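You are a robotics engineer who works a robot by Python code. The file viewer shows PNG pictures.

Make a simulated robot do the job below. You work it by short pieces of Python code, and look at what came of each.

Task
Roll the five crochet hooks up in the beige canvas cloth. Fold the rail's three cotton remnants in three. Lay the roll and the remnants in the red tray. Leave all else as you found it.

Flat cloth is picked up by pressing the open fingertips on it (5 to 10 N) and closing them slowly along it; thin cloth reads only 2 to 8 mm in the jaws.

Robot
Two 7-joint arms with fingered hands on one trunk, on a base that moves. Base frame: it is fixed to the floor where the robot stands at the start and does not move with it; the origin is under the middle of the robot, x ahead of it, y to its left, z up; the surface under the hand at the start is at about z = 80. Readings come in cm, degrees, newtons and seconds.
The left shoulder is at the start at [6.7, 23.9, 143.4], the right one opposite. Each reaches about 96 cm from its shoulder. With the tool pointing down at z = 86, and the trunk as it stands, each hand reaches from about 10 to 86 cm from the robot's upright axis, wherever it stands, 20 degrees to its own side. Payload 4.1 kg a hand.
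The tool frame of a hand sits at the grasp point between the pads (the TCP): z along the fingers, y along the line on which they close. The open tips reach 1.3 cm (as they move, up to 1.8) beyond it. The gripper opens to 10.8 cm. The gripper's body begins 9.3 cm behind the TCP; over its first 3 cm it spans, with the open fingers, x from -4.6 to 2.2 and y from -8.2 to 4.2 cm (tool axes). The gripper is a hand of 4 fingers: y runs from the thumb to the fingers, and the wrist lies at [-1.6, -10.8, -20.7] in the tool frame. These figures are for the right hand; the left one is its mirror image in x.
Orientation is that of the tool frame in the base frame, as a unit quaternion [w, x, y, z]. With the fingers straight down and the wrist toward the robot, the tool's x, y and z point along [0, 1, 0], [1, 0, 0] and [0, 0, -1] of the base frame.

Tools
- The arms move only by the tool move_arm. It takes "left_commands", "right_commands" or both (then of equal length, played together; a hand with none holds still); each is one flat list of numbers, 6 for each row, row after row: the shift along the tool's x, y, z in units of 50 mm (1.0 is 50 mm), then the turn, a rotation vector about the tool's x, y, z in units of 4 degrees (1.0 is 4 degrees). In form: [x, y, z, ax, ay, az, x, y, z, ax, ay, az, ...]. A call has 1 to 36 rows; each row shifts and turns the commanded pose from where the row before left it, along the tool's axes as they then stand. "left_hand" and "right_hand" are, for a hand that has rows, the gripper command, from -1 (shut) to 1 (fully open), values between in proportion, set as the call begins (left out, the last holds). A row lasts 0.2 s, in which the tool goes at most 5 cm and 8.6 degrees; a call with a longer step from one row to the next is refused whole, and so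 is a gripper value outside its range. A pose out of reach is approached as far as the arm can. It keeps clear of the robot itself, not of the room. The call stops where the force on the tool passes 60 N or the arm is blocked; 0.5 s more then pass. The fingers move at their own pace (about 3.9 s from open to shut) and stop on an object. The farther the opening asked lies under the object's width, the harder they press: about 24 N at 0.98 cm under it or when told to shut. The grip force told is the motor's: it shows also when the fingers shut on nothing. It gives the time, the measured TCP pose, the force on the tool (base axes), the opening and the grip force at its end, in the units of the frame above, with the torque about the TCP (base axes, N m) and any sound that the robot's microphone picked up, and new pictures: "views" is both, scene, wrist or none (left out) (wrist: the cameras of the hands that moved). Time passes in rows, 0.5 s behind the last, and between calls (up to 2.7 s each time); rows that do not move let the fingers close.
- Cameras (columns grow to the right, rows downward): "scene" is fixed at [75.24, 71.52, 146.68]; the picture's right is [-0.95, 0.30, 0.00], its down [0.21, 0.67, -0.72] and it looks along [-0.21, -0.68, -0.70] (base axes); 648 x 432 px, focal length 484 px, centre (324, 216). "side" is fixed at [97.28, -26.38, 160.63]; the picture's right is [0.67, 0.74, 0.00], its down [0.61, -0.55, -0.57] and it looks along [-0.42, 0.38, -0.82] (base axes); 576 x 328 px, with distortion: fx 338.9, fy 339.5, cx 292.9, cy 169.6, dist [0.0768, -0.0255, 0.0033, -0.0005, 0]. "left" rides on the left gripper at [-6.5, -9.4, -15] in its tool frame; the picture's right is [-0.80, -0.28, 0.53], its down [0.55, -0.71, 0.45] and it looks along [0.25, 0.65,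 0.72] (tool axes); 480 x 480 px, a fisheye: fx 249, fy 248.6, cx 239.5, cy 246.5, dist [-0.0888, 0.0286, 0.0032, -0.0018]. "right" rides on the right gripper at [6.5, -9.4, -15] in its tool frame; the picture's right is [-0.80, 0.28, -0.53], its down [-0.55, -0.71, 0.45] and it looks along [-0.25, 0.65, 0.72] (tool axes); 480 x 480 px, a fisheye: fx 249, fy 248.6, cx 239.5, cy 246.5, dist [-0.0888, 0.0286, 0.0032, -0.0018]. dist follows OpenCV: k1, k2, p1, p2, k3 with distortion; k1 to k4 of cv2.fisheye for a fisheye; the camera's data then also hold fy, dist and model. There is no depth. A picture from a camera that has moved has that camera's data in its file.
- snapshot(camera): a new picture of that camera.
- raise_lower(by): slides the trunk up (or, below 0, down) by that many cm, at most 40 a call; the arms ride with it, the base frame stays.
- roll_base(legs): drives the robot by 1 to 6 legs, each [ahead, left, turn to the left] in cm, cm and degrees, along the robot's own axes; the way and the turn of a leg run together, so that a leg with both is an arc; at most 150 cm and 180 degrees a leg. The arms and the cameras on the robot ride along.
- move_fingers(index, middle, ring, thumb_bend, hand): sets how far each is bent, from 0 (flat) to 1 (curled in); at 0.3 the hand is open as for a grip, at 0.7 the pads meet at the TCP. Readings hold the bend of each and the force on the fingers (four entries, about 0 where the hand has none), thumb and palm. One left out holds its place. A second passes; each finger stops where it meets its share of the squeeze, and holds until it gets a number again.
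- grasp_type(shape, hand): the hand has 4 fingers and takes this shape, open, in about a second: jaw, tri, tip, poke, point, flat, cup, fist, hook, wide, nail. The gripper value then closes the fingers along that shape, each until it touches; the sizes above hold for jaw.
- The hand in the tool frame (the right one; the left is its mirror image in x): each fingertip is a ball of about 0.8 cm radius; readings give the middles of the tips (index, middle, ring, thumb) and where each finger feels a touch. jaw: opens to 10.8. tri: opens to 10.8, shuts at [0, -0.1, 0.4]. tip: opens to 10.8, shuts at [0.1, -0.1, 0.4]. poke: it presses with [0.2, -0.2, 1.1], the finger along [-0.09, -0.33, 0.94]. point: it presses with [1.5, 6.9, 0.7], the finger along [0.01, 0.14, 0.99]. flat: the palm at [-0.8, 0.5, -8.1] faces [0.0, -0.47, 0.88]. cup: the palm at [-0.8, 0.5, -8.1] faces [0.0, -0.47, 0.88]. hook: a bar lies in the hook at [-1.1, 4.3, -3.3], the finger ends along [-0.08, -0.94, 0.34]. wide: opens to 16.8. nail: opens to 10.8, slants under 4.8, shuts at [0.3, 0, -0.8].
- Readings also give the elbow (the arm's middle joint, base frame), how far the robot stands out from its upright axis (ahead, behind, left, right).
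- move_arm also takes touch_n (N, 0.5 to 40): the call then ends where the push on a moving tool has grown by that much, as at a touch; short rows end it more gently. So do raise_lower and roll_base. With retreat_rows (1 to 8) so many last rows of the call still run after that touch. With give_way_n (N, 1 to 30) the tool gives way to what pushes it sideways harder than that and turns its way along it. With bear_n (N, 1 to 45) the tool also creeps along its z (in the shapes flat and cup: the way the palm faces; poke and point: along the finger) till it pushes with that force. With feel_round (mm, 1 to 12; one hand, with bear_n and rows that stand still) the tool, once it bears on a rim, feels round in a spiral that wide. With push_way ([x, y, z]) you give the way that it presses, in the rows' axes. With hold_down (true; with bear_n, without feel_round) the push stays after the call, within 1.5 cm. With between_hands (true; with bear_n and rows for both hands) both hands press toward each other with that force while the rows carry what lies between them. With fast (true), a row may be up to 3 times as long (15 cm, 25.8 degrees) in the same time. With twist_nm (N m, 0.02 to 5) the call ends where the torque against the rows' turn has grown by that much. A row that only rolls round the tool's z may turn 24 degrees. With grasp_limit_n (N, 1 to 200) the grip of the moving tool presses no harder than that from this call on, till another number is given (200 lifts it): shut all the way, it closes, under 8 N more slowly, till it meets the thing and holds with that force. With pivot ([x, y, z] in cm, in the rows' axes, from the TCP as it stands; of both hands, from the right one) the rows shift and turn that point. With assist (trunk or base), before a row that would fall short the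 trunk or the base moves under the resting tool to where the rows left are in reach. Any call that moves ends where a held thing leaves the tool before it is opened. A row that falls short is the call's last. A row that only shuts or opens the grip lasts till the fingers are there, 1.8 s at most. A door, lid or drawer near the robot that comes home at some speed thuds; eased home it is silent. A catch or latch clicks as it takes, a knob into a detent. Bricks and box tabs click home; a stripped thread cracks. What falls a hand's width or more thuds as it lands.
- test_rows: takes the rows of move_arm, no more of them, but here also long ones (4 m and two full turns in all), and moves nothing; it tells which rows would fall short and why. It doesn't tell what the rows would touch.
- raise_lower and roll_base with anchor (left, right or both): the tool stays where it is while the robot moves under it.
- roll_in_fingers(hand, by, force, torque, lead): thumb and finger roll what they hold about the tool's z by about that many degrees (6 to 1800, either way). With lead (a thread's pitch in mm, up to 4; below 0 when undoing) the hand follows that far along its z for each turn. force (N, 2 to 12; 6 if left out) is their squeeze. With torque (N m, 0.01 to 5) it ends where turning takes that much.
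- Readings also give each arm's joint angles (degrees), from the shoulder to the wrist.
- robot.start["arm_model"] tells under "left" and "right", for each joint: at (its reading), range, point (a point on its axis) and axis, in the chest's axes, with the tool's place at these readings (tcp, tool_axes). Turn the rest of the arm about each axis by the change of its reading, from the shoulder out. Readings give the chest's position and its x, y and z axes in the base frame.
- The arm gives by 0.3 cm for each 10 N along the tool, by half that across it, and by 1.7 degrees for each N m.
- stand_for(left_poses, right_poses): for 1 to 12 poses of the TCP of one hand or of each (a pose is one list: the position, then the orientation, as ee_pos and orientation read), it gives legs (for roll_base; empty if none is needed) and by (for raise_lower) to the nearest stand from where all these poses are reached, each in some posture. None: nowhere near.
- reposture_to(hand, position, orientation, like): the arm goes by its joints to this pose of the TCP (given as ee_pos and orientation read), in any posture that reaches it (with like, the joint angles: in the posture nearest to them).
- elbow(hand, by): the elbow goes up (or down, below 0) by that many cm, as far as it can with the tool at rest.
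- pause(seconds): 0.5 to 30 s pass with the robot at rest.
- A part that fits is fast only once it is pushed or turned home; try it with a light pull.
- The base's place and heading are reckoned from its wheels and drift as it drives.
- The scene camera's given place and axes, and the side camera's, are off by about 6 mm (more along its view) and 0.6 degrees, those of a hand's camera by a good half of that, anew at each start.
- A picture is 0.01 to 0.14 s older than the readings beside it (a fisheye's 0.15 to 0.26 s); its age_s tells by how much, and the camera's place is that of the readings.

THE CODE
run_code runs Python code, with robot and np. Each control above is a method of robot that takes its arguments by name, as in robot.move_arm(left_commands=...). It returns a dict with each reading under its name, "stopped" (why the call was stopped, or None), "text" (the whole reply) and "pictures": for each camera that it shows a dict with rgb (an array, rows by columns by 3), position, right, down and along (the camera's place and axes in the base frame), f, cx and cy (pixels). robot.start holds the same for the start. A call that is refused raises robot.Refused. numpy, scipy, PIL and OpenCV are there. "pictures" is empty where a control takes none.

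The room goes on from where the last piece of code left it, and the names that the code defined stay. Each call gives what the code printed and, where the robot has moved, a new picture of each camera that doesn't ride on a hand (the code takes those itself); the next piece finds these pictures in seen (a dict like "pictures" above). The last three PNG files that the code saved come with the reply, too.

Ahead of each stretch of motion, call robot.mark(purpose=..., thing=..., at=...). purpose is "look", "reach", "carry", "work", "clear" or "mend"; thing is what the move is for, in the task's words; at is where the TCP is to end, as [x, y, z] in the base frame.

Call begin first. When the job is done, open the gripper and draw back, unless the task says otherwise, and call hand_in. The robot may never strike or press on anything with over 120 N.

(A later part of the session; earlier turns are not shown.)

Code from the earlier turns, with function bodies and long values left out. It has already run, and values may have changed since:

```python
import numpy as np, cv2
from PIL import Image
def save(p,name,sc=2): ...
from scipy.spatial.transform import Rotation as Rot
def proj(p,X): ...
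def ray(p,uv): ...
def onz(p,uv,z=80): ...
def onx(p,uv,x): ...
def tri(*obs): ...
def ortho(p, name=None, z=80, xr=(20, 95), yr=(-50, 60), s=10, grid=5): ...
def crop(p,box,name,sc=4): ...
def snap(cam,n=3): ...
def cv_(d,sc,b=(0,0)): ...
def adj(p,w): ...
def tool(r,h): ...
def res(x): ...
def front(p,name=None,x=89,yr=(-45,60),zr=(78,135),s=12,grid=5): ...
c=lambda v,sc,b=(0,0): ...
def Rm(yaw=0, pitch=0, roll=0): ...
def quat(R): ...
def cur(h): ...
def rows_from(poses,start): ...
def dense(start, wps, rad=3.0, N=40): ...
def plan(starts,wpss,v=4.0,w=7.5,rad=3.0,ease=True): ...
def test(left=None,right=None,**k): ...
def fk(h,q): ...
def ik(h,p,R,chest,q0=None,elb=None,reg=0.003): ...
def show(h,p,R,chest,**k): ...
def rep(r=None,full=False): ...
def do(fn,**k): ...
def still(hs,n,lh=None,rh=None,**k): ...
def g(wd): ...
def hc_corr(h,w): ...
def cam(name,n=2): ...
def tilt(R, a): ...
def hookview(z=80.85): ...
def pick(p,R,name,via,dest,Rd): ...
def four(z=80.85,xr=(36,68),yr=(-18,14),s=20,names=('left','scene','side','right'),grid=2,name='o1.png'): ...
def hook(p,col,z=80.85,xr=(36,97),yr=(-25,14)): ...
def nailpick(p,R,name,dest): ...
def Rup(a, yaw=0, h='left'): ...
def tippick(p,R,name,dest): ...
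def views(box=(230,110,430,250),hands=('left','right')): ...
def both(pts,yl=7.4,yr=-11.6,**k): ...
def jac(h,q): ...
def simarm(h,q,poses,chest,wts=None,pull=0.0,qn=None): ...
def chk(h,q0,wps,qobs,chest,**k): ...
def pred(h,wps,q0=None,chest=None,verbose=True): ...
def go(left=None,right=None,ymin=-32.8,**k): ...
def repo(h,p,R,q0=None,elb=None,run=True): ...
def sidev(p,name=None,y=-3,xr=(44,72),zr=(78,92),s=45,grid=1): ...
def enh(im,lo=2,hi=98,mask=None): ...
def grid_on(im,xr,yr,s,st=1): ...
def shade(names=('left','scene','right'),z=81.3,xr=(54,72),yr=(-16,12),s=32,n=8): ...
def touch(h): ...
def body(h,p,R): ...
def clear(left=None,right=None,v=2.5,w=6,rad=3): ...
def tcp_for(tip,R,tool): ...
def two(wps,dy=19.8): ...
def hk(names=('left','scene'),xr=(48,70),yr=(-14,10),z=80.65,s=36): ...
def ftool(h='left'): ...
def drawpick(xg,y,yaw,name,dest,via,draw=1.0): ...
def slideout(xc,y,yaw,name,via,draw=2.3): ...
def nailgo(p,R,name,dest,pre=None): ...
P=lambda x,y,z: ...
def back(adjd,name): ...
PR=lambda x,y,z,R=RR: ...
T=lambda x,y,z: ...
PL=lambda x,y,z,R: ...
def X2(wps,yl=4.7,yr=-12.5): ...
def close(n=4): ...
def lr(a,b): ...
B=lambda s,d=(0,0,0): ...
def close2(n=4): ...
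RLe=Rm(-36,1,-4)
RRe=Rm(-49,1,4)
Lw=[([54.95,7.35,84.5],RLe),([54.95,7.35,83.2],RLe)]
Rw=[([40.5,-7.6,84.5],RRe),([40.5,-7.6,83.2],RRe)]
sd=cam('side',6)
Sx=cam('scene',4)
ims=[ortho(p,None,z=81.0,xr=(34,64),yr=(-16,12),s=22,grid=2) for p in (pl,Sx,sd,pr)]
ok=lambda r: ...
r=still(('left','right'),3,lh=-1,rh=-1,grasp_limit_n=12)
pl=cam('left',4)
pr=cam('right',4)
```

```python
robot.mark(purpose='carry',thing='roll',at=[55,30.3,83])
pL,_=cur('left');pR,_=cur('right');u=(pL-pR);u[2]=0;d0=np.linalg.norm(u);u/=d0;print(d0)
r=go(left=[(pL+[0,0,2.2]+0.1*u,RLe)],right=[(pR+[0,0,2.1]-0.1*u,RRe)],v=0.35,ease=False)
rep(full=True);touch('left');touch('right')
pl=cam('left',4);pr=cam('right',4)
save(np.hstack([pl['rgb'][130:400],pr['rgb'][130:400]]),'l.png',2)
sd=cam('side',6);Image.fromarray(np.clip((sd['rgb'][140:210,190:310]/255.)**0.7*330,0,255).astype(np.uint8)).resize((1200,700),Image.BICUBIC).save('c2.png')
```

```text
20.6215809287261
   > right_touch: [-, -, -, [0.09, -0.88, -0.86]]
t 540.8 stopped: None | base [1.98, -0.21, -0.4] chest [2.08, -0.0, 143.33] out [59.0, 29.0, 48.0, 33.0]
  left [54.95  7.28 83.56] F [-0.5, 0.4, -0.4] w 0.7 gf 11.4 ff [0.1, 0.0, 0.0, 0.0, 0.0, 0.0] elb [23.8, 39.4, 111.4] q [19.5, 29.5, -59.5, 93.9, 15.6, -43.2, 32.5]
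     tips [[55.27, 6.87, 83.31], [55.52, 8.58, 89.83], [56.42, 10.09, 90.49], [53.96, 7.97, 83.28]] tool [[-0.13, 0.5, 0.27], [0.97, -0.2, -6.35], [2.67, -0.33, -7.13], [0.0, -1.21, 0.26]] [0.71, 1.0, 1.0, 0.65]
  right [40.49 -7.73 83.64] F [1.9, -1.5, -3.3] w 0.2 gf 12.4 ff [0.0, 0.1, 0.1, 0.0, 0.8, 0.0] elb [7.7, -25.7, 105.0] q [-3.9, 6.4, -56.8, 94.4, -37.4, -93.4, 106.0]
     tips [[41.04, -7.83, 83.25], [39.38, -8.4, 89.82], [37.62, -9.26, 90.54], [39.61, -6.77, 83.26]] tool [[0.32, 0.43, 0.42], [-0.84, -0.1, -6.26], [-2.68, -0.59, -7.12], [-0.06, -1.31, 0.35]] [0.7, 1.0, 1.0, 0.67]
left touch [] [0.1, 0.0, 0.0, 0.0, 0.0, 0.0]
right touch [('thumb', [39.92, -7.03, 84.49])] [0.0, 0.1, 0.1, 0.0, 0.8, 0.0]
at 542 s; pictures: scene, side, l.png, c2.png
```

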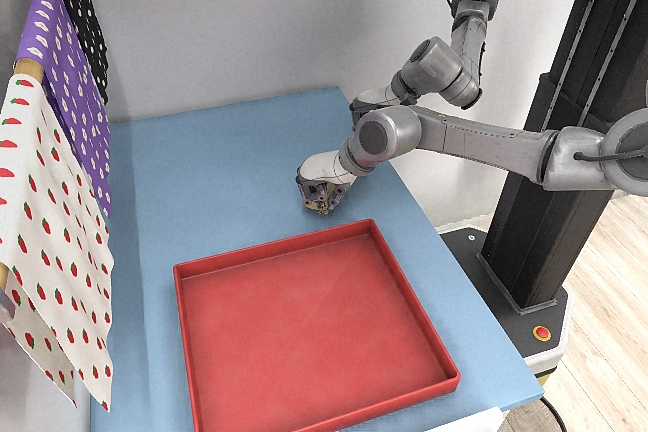

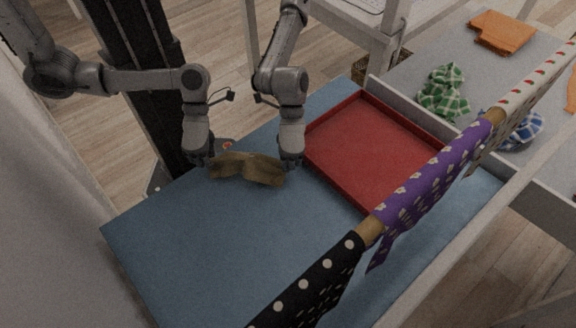

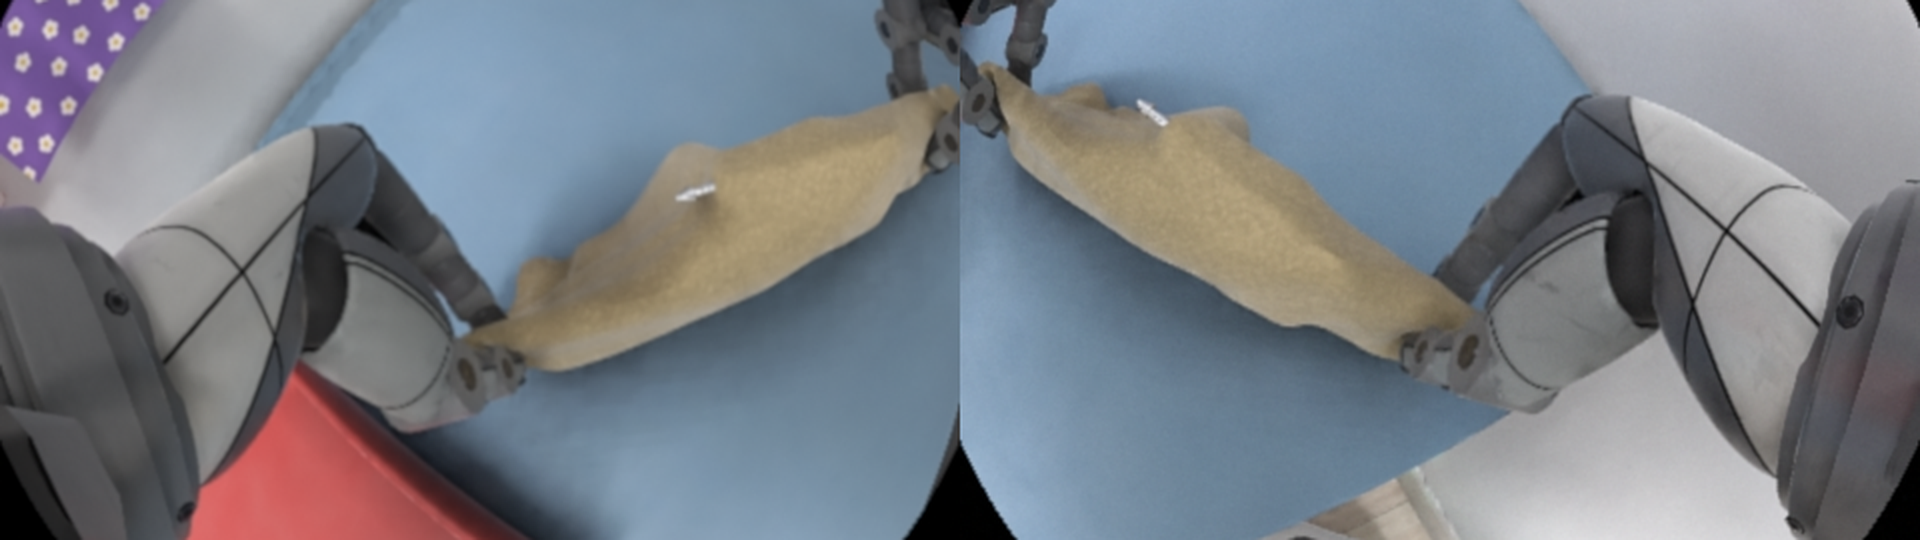

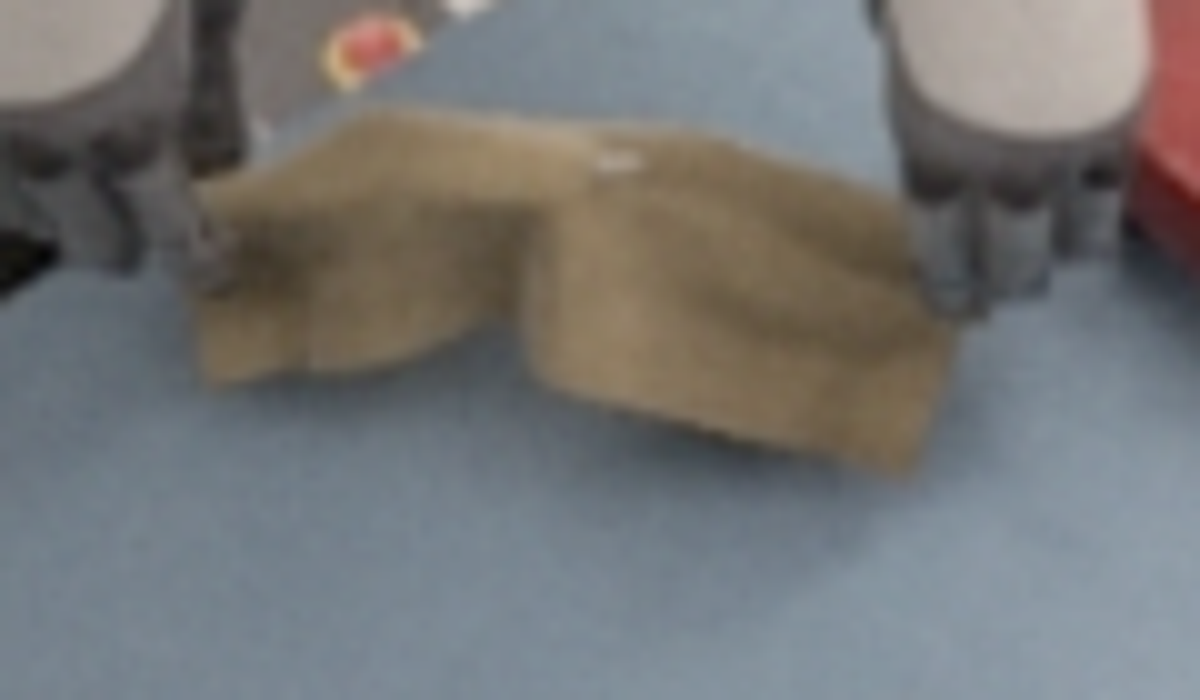

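```python
def RW2(c,yaw,d,pit=1,dy=(9,-4),rl=4):
    # both hands on a bar through c, turned by yaw; d = distance between the pinches
    u=np.array([-np.sin(np.radians(yaw)),np.cos(np.radians(yaw)),0]);c=np.array(c,float)
    Z=Rot.from_euler('z',yaw,degrees=True)
    return (c+u*d/2,Z*Rm(dy[0],pit,-rl)),(c-u*d/2,Z*Rm(dy[1],pit,rl))
def path(ws): 
    o=[RW2(*w) for w in ws];return [a for a,b in o],[b for a,b in o]
Lw,Rw=path([([48.5,-0.3,85.3],-40,21.2,1,(7,-4)),([51.5,-0.5,86.5],-15,21.5,1,(3,-2)),([52.5,-0.5,87.0],0,21.5,1,(0,0))])
clear(Lw,Rw);pred('right',Rw);pred('left',Lw)
go(left=Lw,right=Rw,v=1.0,w=4,rad=2)
rep(full=True);touch('left');touch('right')
pl=cam('left',4);pr=cam('right',4)
save(np.hstack([pl['rgb'][130:400],pr['rgb'][130:400]]),'l.png',2)
sd=cam('side',6);Image.fromarray(np.clip((sd['rgb'][140:230,190:310]/255.)**0.7*330,0,255).astype(np.uint8)).resize((1200,900),Image.BICUBIC).save('c2.png')
crop(cam('scene',4),(260,110,380,230),'c1.png',8)
```

```text
clear [2.9 3.1 3.2 3.5 3.9 4.2 4.5 4.8 5.2 5.4]
right q [ 13.  29. -58. 103.  -9. -65.  72.] elbow [ 19.3 -39.7 109.9] elbow y range -39.7 -26.4 zmin 105.1 wrist y -14.3 -2.0 zmin 104.9
left q [  6.  19. -47. 101. -12. -65.  58.] elbow [ 14.9  34.2 106.9] elbow y range 34.2 39.7 zmin 106.9 wrist y 13.3 16.4 zmin 105.2
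Traceback (most recent call last):
  File "code208", line 10, in <module>
    go(left=Lw,right=Rw,v=1.0,w=4,rad=2)
    ~~^^^^^^^^^^^^^^^^^^^^^^^^^^^^^^^^^^
  File "code51", line 11, in go
    if e<ymin or wv<-34: raise RuntimeError('right arm too near the wall: elbow %.1f wrist %.1f'%(e,wv))
                         ^^^^^^^^^^^^^^^^^^^^^^^^^^^^^^^^^^^^^^^^^^^^^^^^^^^^^^^^^^^^^^^^^^^^^^^^^^^^^^^
RuntimeError: right arm too near the wall: elbow -39.8 wrist -14.3
at 542 s; pictures: none, as the robot has not moved
```

```python
Lw,Rw=path([([48.3,0.0,85.0],-43,21.3,1,(8,-5)),([49.5,1.5,87.2],-40,21.5,1,(7,-4))])
clear(Lw,Rw);pred('right',Rw)
go(left=Lw,right=Rw,v=0.7,w=4,rad=1)
rep(full=True);touch('left');touch('right')
pl=cam('left',4);pr=cam('right',4)
save(np.hstack([pl['rgb'][130:400],pr['rgb'][130:400]]),'l.png',2)
sd=cam('side',6);Image.fromarray(np.clip((sd['rgb'][135:210,195:315]/255.)**0.7*330,0,255).astype(np.uint8)).resize((1200,750),Image.BICUBIC).save('c2.png')
crop(cam('scene',4),(270,130,380,230),'c1.png',8)
Lw,Rw=path([([50.5,5,91.5],-36,21.5,1,(6,-3)),([52.5,18,92],-18,21.5,-4,(3,0)),([53.5,30.3,91.5],0,21.5,-10,(0,8))])
clear(Lw,Rw);pred('right',Rw);pred('left',Lw);print(test(Lw,Rw)['text'])
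```

```text
clear [3.2 3.6]
right q [ -1.   7. -57.  99. -35. -96.  99.] elbow [  9.9 -25.7 105. ] elbow y range -25.8 -25.7 zmin 105.0 wrist y -1.4 -1.2 zmin 106.0
   > right_touch: [-, -, -, [0.05, -0.92, -0.91]]
t 548.0 stopped: None | base [1.98, -0.21, -0.4] chest [2.11, 0.01, 143.38] out [61.0, 29.0, 50.0, 33.0]
  left [56.45  9.73 87.26] F [0.6, 0.4, -1.4] w 0.7 gf 12.0 ff [0.1, 0.0, 0.0, 0.1, 0.0, 0.0] elb [24.5, 41.9, 113.1] q [20.8, 33.8, -57.8, 99.4, 18.1, -46.1, 34.6]
     tips [[56.79, 9.33, 87.01], [56.93, 11.1, 93.52], [57.77, 12.65, 94.18], [55.43, 10.37, 86.97]] tool [[-0.13, 0.5, 0.27], [0.97, -0.2, -6.35], [2.67, -0.33, -7.13], [0.0, -1.21, 0.26]] [0.71, 1.0, 1.0, 0.65]
  right [42.6  -6.76 87.18] F [1.6, 0.5, -2.1] w 0.22 gf 11.8 ff [0.0, 0.0, 0.1, 0.0, 0.7, 0.0] elb [9.8, -25.9, 105.1] q [-0.9, 6.7, -56.9, 99.1, -35.2, -95.8, 99.2]
     tips [[43.16, -6.81, 86.79], [41.57, -7.53, 93.36], [39.89, -8.54, 94.09], [41.78, -5.9, 86.88]] tool [[0.32, 0.43, 0.42], [-0.84, -0.1, -6.26], [-2.68, -0.59, -7.12], [0.03, -1.19, 0.28]] [0.7, 1.0, 1.0, 0.67]
left touch [] [0.1, 0.0, 0.0, 0.1, 0.0, 0.0]
right touch [('thumb', [41.92, -6.12, 88.08])] [0.0, 0.0, 0.1, 0.0, 0.7, 0.0]
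clear [3.7 3.8 3.8 3.7 4.  4.3 4.7 5.  5.1 5.2 5.4 5.6 6.  6.4 6.6]
right q [ 31. -10. -59.  72.  -0. -78.  64.] elbow [ 28.3 -12.7 111.9] elbow y range -25.4 -12.7 zmin 105.1 wrist y -0.6 15.4 zmin 108.7
left q [  9.  61. -41. 105.  35. -49.  46.] elbow [ 16.1  56.1 123.6] elbow y range 42.8 56.1 zmin 113.6 wrist y 19.3 44.2 zmin 108.7
every row is in reach
left fingertips at the last pose, as now bent (base frame): [[53.9, 40.8, 91.2], [54.4, 42.4, 97.7], [54.3, 44.2, 98.4], [52.2, 41.0, 91.6]]
right fingertips at the last pose, as now bent (base frame): [[53.8, 19.9, 91.1], [54.6, 18.3, 97.7], [54.7, 16.5, 98.4], [52.3, 19.4, 91.5]]
at 551 s; pictures: scene, side, l.png, c2.png, c1.png
```

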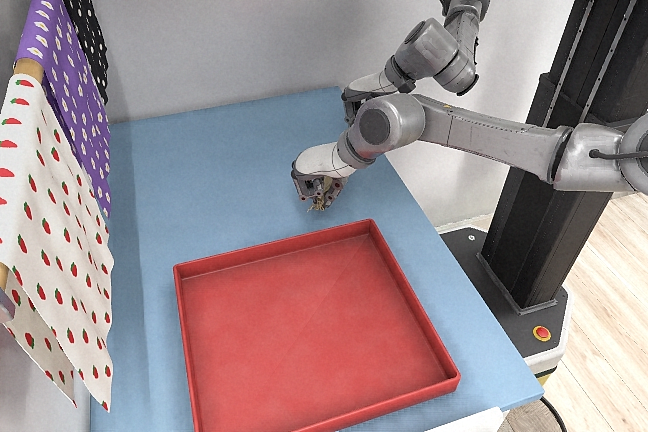

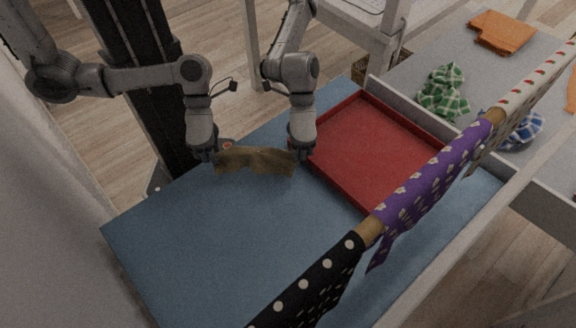

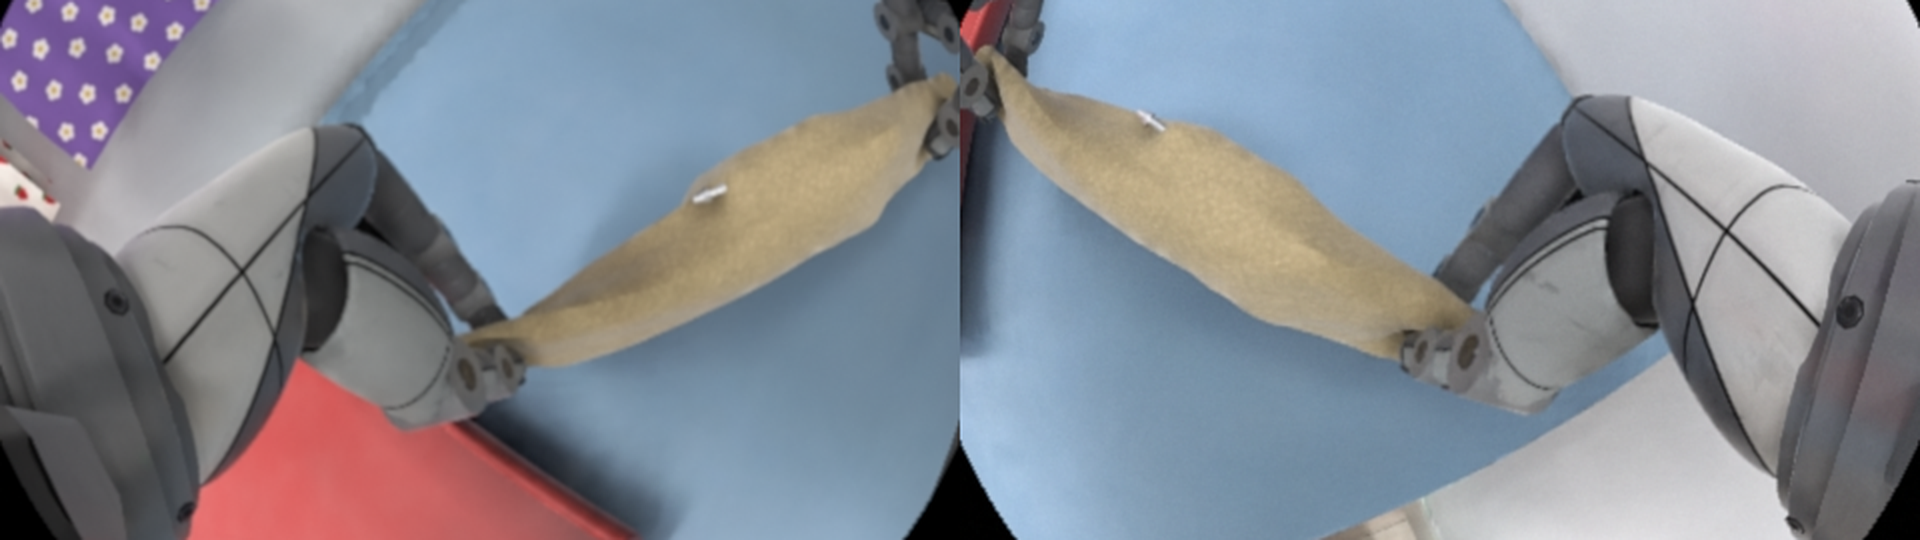

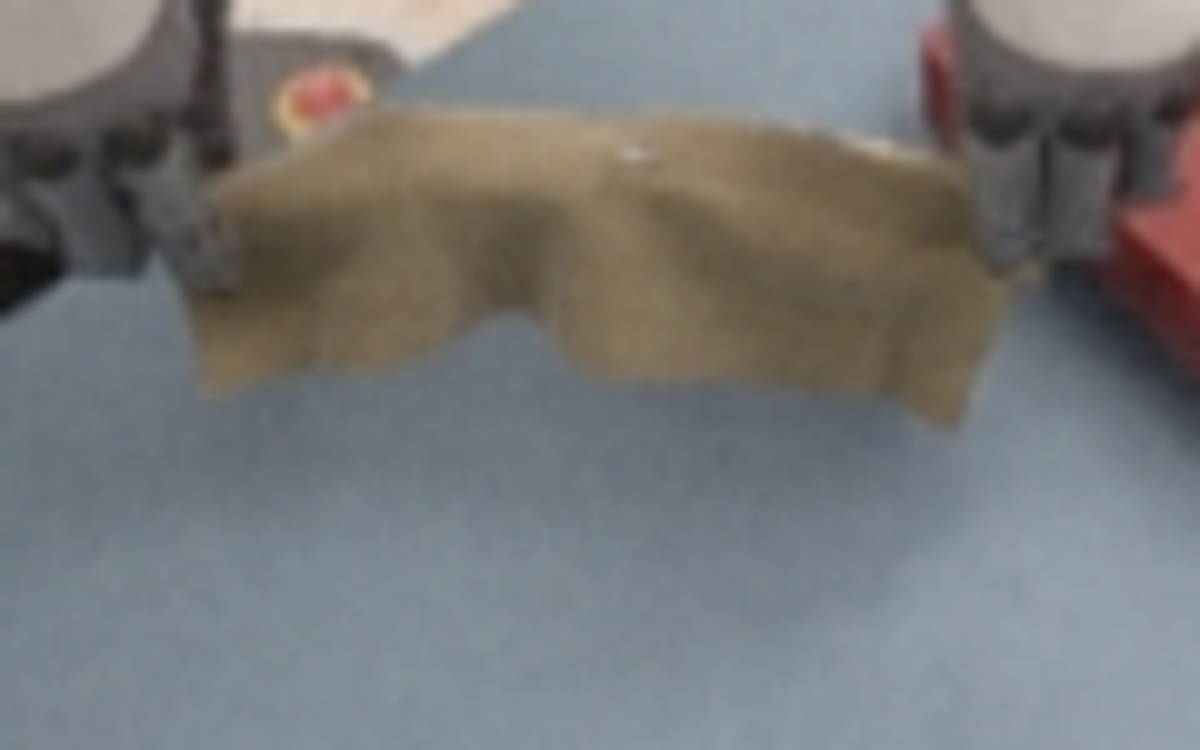

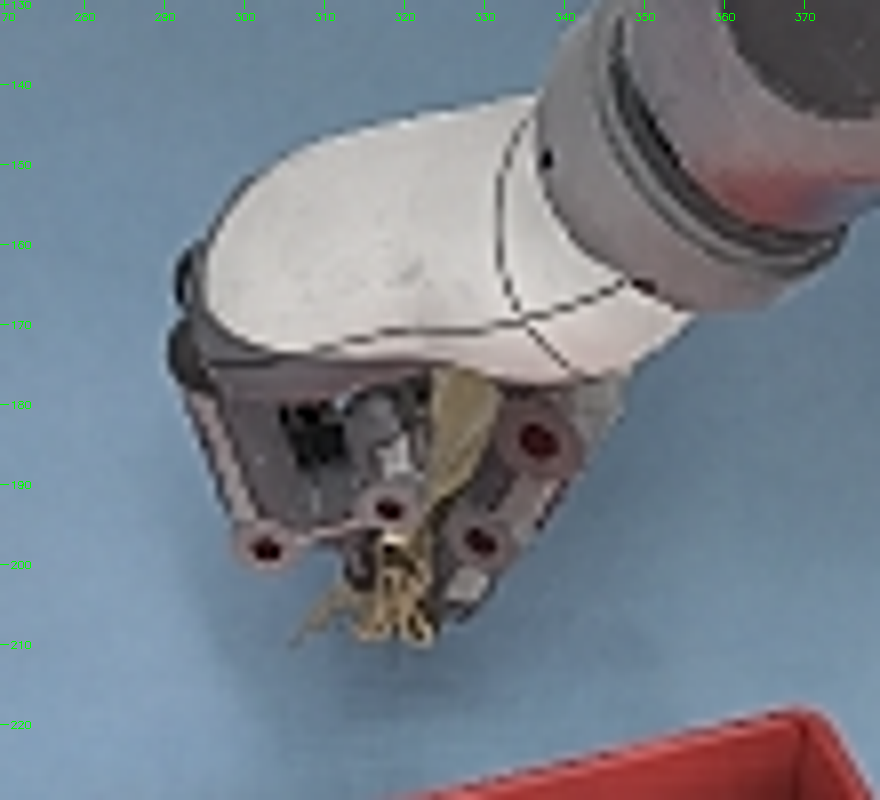

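```python
Sx=cam('scene',4);sd=cam('side',6)
print('tray near-right corner',tri((Sx,(372,219.5)),(sd,(288,139))),'near-left',tri((Sx,(460.5,376.5)),(sd,(361.5,89.5))))
print('floor corner',[onz(Sx,(368,233.5),z).round(1) for z in(80.2,80.5,80.8)],'rim',onz(Sx,(174,265),84),onz(Sx,(372,219.5),84),onz(Sx,(460.5,376.5),84))
pathA=[([49.0,5,91.0],-34,21.5,-2,(6,-3)),([45.5,20,91.0],-12,21.5,-14,(6,0),3),([43.5,30.3,88.5],0,21.5,-22,(8,6),2),([44.5,30.3,87.5],0,21.5,-24,(8,6),2)]
pathB=[([50.3,30.3,87.2],0,21.5,-25,(8,6),2),([52.3,30.3,83.8],0,21.5,-25,(8,6),2),([54.0,30.3,82.6],0,21.5,-22,(8,6),2)]
Lw,Rw=path(pathA);clear(Lw,Rw);pred('right',Rw);pred('left',Lw)
Lw,Rw=path(pathA+pathB);pred('right',Rw);pred('left',Lw);print(test(Lw,Rw)['text'])
print('post',[onz(sd,(390,36),z).round(1) for z in(85,90,95)])
```

```text
tray near-right corner (array([47.98, 14.52, 83.79]), [0.17, 0.17]) near-left (array([47.86, 46.54, 83.61]), [0.29, 0.29])
floor corner [array([48.3, 14.4, 80.2]), array([48.5, 14.6, 80.5]), array([48.6, 14.9, 80.8])] rim [83.18837453 14.37215524 84.        ] [47.89283676 14.61451    84.        ] [47.71458345 46.60121215 84.        ]
clear [3.7 3.9 3.9 3.5 3.6 3.8 4.1 4.4 4.8 4.6 4.3 4.3 4.6 4.8 4.6 4.6]
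right q [ 25. -14. -60.  72.   4. -86.  63.] elbow [ 24.4 -11.1 110.5] elbow y range -25.6 -11.1 zmin 105.1 wrist y -0.8 17.0 zmin 108.9
left q [  4.  60. -41. 108.  38. -60.  52.] elbow [ 13.4  56.1 122.8] elbow y range 42.8 56.5 zmin 113.5 wrist y 19.2 43.2 zmin 108.7
right q [ 39. -18. -57.  42.  12. -66.  60.] elbow [ 30.1  -7.1 115.6] elbow y range -25.6 -7.1 zmin 105.1 wrist y -0.8 17.0 zmin 105.8
left q [ 16.  50. -45.  87.  41. -56.  44.] elbow [ 20.9  51.1 118.9] elbow y range 42.9 56.3 zmin 113.6 wrist y 19.3 43.3 zmin 105.8
every row is in reach
left fingertips at the last pose, as now bent (base frame): [[54.3, 40.9, 82.2], [56.0, 42.4, 88.5], [55.8, 44.3, 89.3], [52.7, 40.9, 82.9]]
right fingertips at the last pose, as now bent (base frame): [[54.1, 19.9, 82.1], [56.2, 18.7, 88.5], [56.5, 16.9, 89.3], [52.7, 19.5, 82.8]]
post [array([36.9, 73.8, 85. ]), array([40.9, 67.2, 90. ]), array([44.9, 60.6, 95. ])]
at 555 s; pictures: scene, side
```

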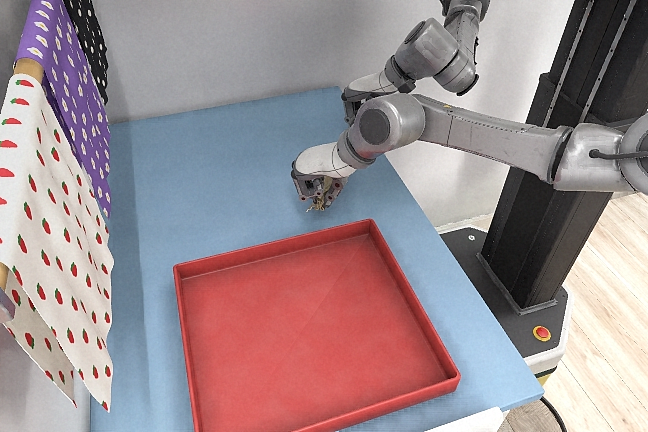

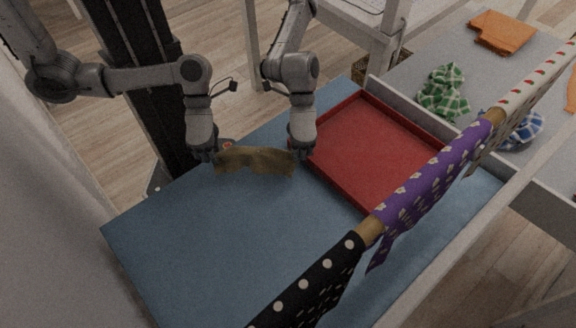

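```python
robot.mark(purpose='carry',thing='roll',at=[54,30.3,82.6])
Lw,Rw=path(pathA)
go(left=Lw,right=Rw,v=1.8,w=4,rad=4,touch_n=12)
rep();touch('right')
def trayview(n=4,box=(300,200,470,400)):
    pl=cam('left',n);pr=cam('right',n);sd=cam('side',n+2);Sx=cam('scene',n)
    save(np.hstack([pl['rgb'][100:420],pr['rgb'][100:420]]),'l.png',2)
    Image.fromarray(np.clip((sd['rgb'][70:220,270:450]/255.)**0.7*330,0,255).astype(np.uint8)).resize((1080,900),Image.BICUBIC).save('c2.png')
    crop(Sx,box,'c1.png',5);return pl,pr,sd,Sx
pl,pr,sd,Sx=trayview()
```

```text
> right_touch: [-, -, -, [-0.02, -0.93, -1.12]]
t 570.6 stopped: None | base [1.98, -0.21, -0.4] chest [2.22, 0.27, 143.37] out [51.0, 29.0, 65.0, 31.0]
  left [44.5  41.04 87.55] F [0.8, 2.6, -0.6] w 0.7 gf 11.9 ff [0.0, 0.0, 0.0, 0.0, 0.1, 0.0] elb [13.1, 56.0, 122.9] q [3.2, 60.5, -40.5, 109.4, 37.8, -60.8, 52.1]
  right [44.53 19.63 87.57] F [1.2, 0.2, -2.3] w 0.15 gf 12.3 ff [0.0, 0.0, 0.0, 0.0, 0.7, 0.0] elb [33.3, -15.7, 114.4] q [41.0, -3.8, -79.3, 77.7, 25.8, -82.0, 83.0]
right touch [('thumb', [44.15, 19.52, 88.97])] [0.0, 0.0, 0.0, 0.0, 0.7, 0.0]
at 572 s; pictures: scene, side, l.png, c2.png, c1.png
```

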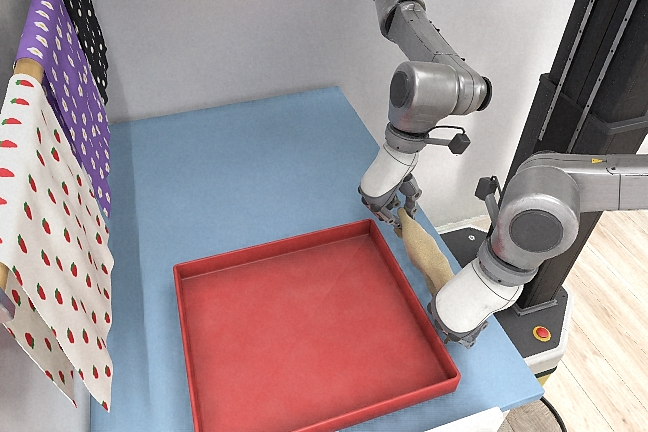

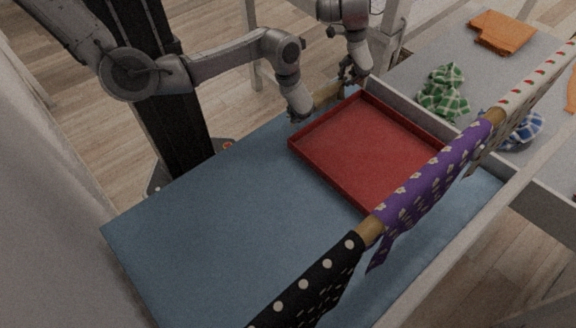

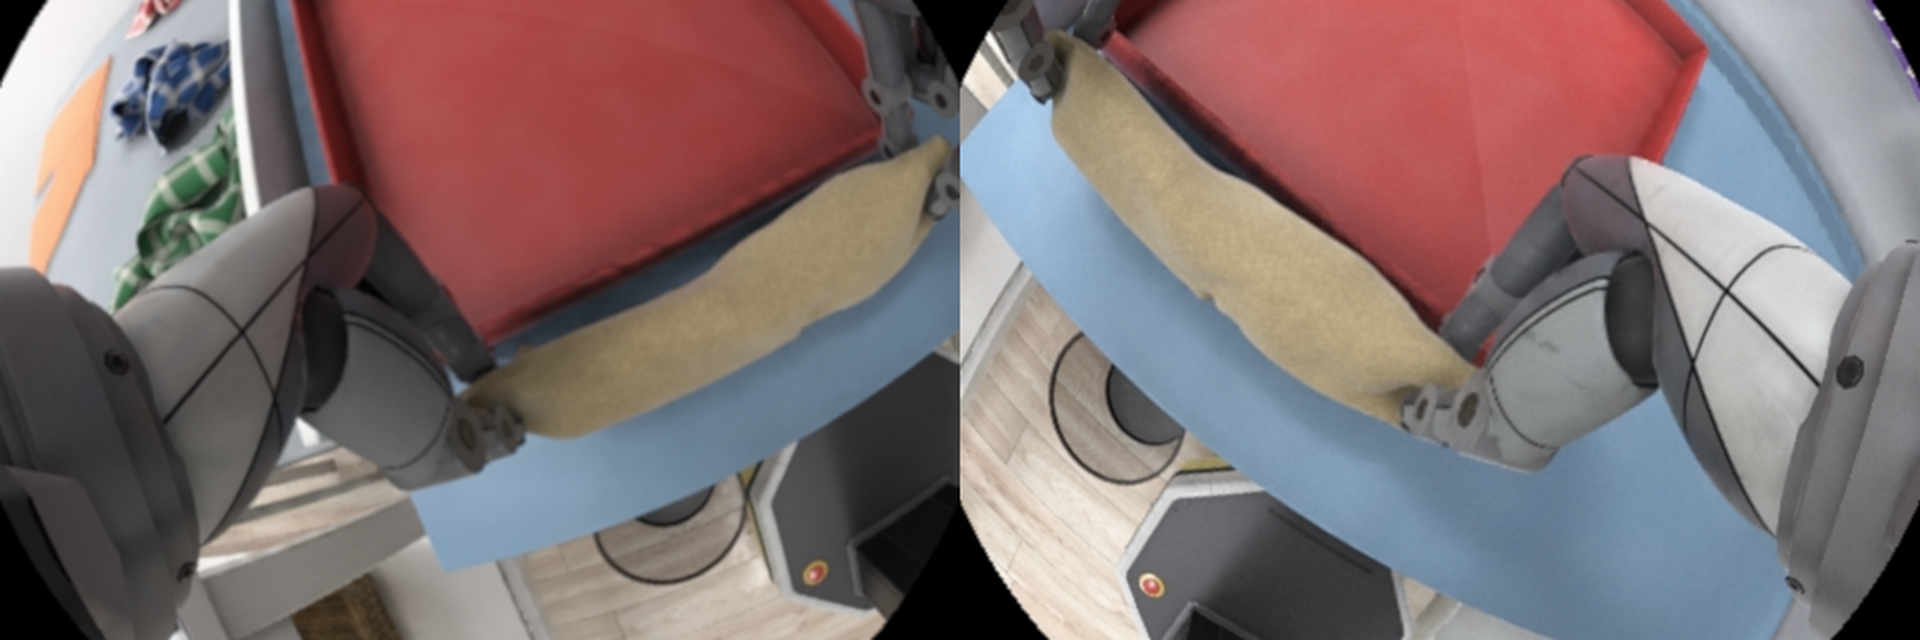

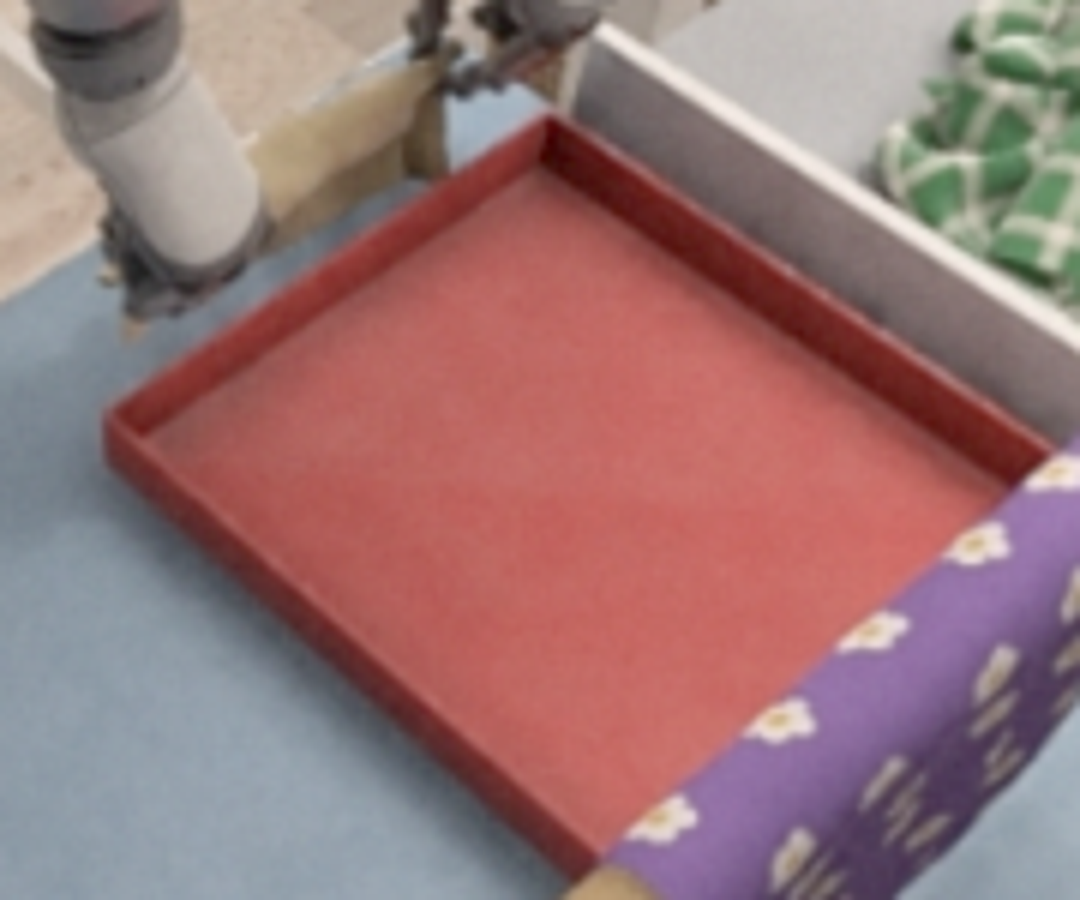

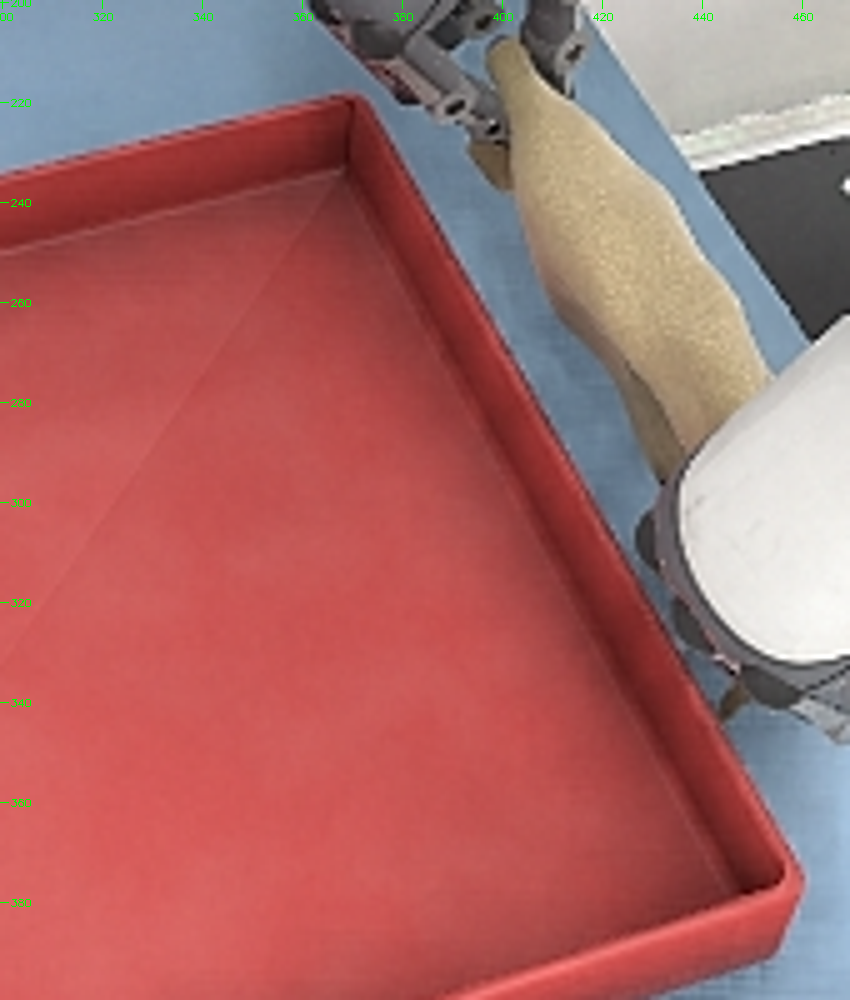

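```python
sd=cam('side',12);Sx=cam('scene',8)
q=dict(sd);q['rgb']=np.clip((sd['rgb']/255.)**0.7*330,0,255).astype(np.uint8);crop(q,(280,70,365,135),'c2.png',13)
crop(Sx,(385,200,465,350),'c1.png',7)
print('tail R corner',tri((sd,(291.5,126.5)),(Sx,(394,231))),'tail L corner',tri((sd,(344,99)),(Sx,(444.5,343))))
for z in(82,83,84,85,86): print(z,proj(sd,np.array([46,33,z])).round(1),proj(Sx,np.array([46,33,z])).round(1))
```

```text
tail R corner (array([45.23, 18.43, 83.91]), [0.02, 0.02]) tail L corner (array([46.44, 40.35, 82.03]), [0.03, 0.03])
82 [327.1 109.2] [425.2 303.3]
83 [327.4 106.9] [426.1 299.6]
84 [327.6 104.6] [427.1 295.9]
85 [327.9 102.3] [428. 292.]
86 [328.2 100. ] [429.  288.2]
at 576 s; pictures: c2.png, c1.png
```

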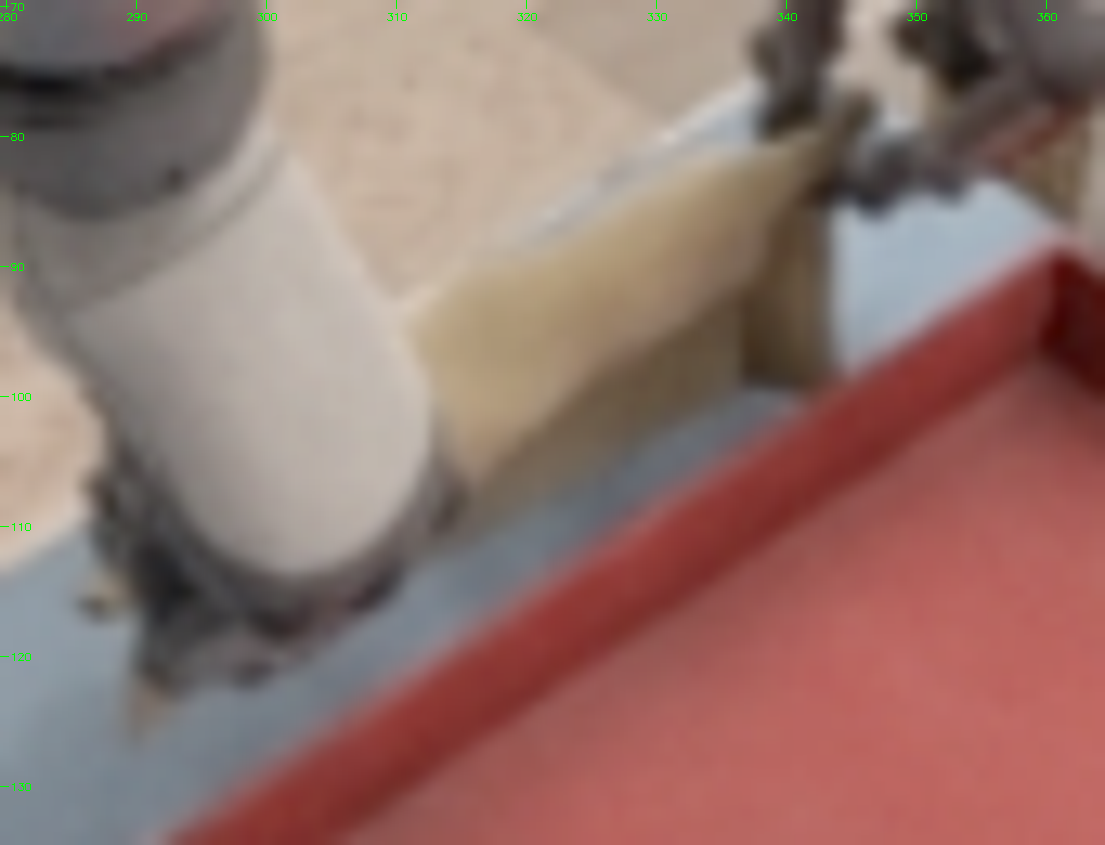

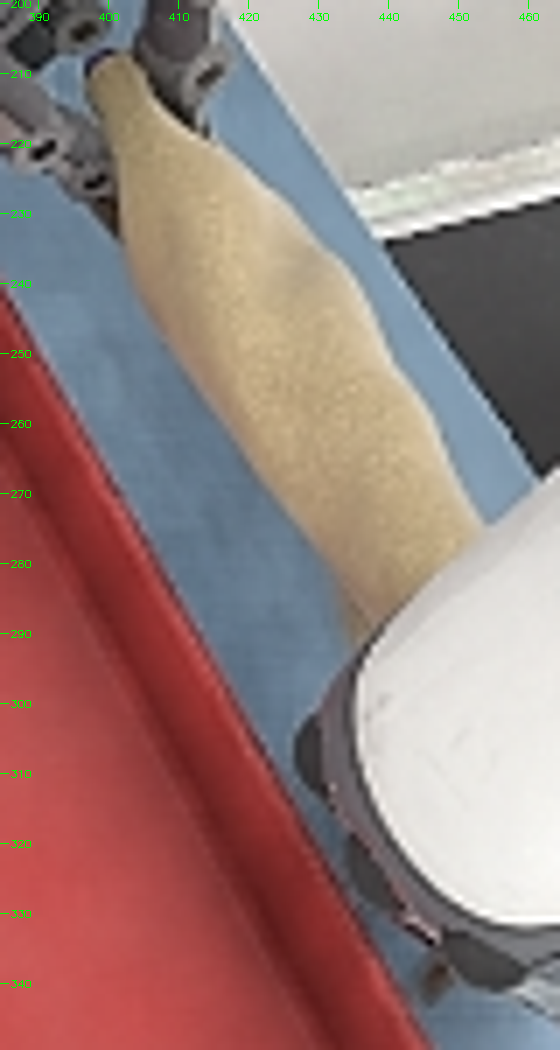

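```python
pathB=[([46.0,30.4,86.9],0,21.5,-25,(8,6),2),([50.3,30.4,86.8],0,21.5,-25,(8,6),2),([52.0,30.4,84.0],0,21.5,-25,(8,6),2),([53.6,30.4,82.8],0,21.4,-22,(8,6),2)]
Lw,Rw=path(pathB)
r=go(left=Lw,right=Rw,v=0.8,w=4,rad=1.2,touch_n=7)
rep(full=True);touch('right')
pl,pr,sd,Sx=trayview()
```

```text
> right_touch: [-, -, -, [0.29, -1.32, 0.58]]
t 584.0 stopped: None | base [1.98, -0.21, -0.4] chest [2.26, 0.26, 143.4] out [60.0, 29.0, 60.0, 32.0]
  left [53.57 41.17 82.78] F [1.7, 0.0, 0.1] w 0.7 gf 11.8 ff [0.1, 0.1, 0.0, 0.1, 0.1, 0.0] elb [20.0, 51.5, 119.1] q [14.6, 50.6, -44.1, 89.2, 39.5, -56.1, 44.5]
     tips [[53.82, 41.07, 82.38], [55.56, 42.62, 88.72], [55.49, 44.35, 89.43], [52.36, 41.01, 82.99]] tool [[-0.12, 0.37, 0.29], [0.97, -0.2, -6.35], [2.67, -0.33, -7.13], [0.0, -1.21, 0.26]] [0.71, 1.0, 1.0, 0.65]
  right [53.54 19.7  82.78] F [2.6, 0.2, -1.1] w 0.11 gf 11.8 ff [0.0, 0.0, 0.1, 0.1, 0.5, 0.0] elb [38.6, -11.2, 121.39] q [57.6, -7.5, -97.8, 54.5, 46.8, -57.4, 86.3]
     tips [[53.76, 19.93, 82.13], [55.87, 18.89, 88.6], [55.92, 17.02, 89.51], [52.4, 19.66, 82.88]] tool [[0.18, 0.47, 0.52], [-0.84, -0.1, -6.26], [-2.68, -0.59, -7.12], [0.08, -1.09, 0.33]] [0.7, 1.0, 1.0, 0.67]
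right touch [('thumb', [52.08, 19.84, 82.74])] [0.0, 0.0, 0.1, 0.1, 0.5, 0.0]
at 585 s; pictures: scene, side, l.png, c2.png, c1.png
```

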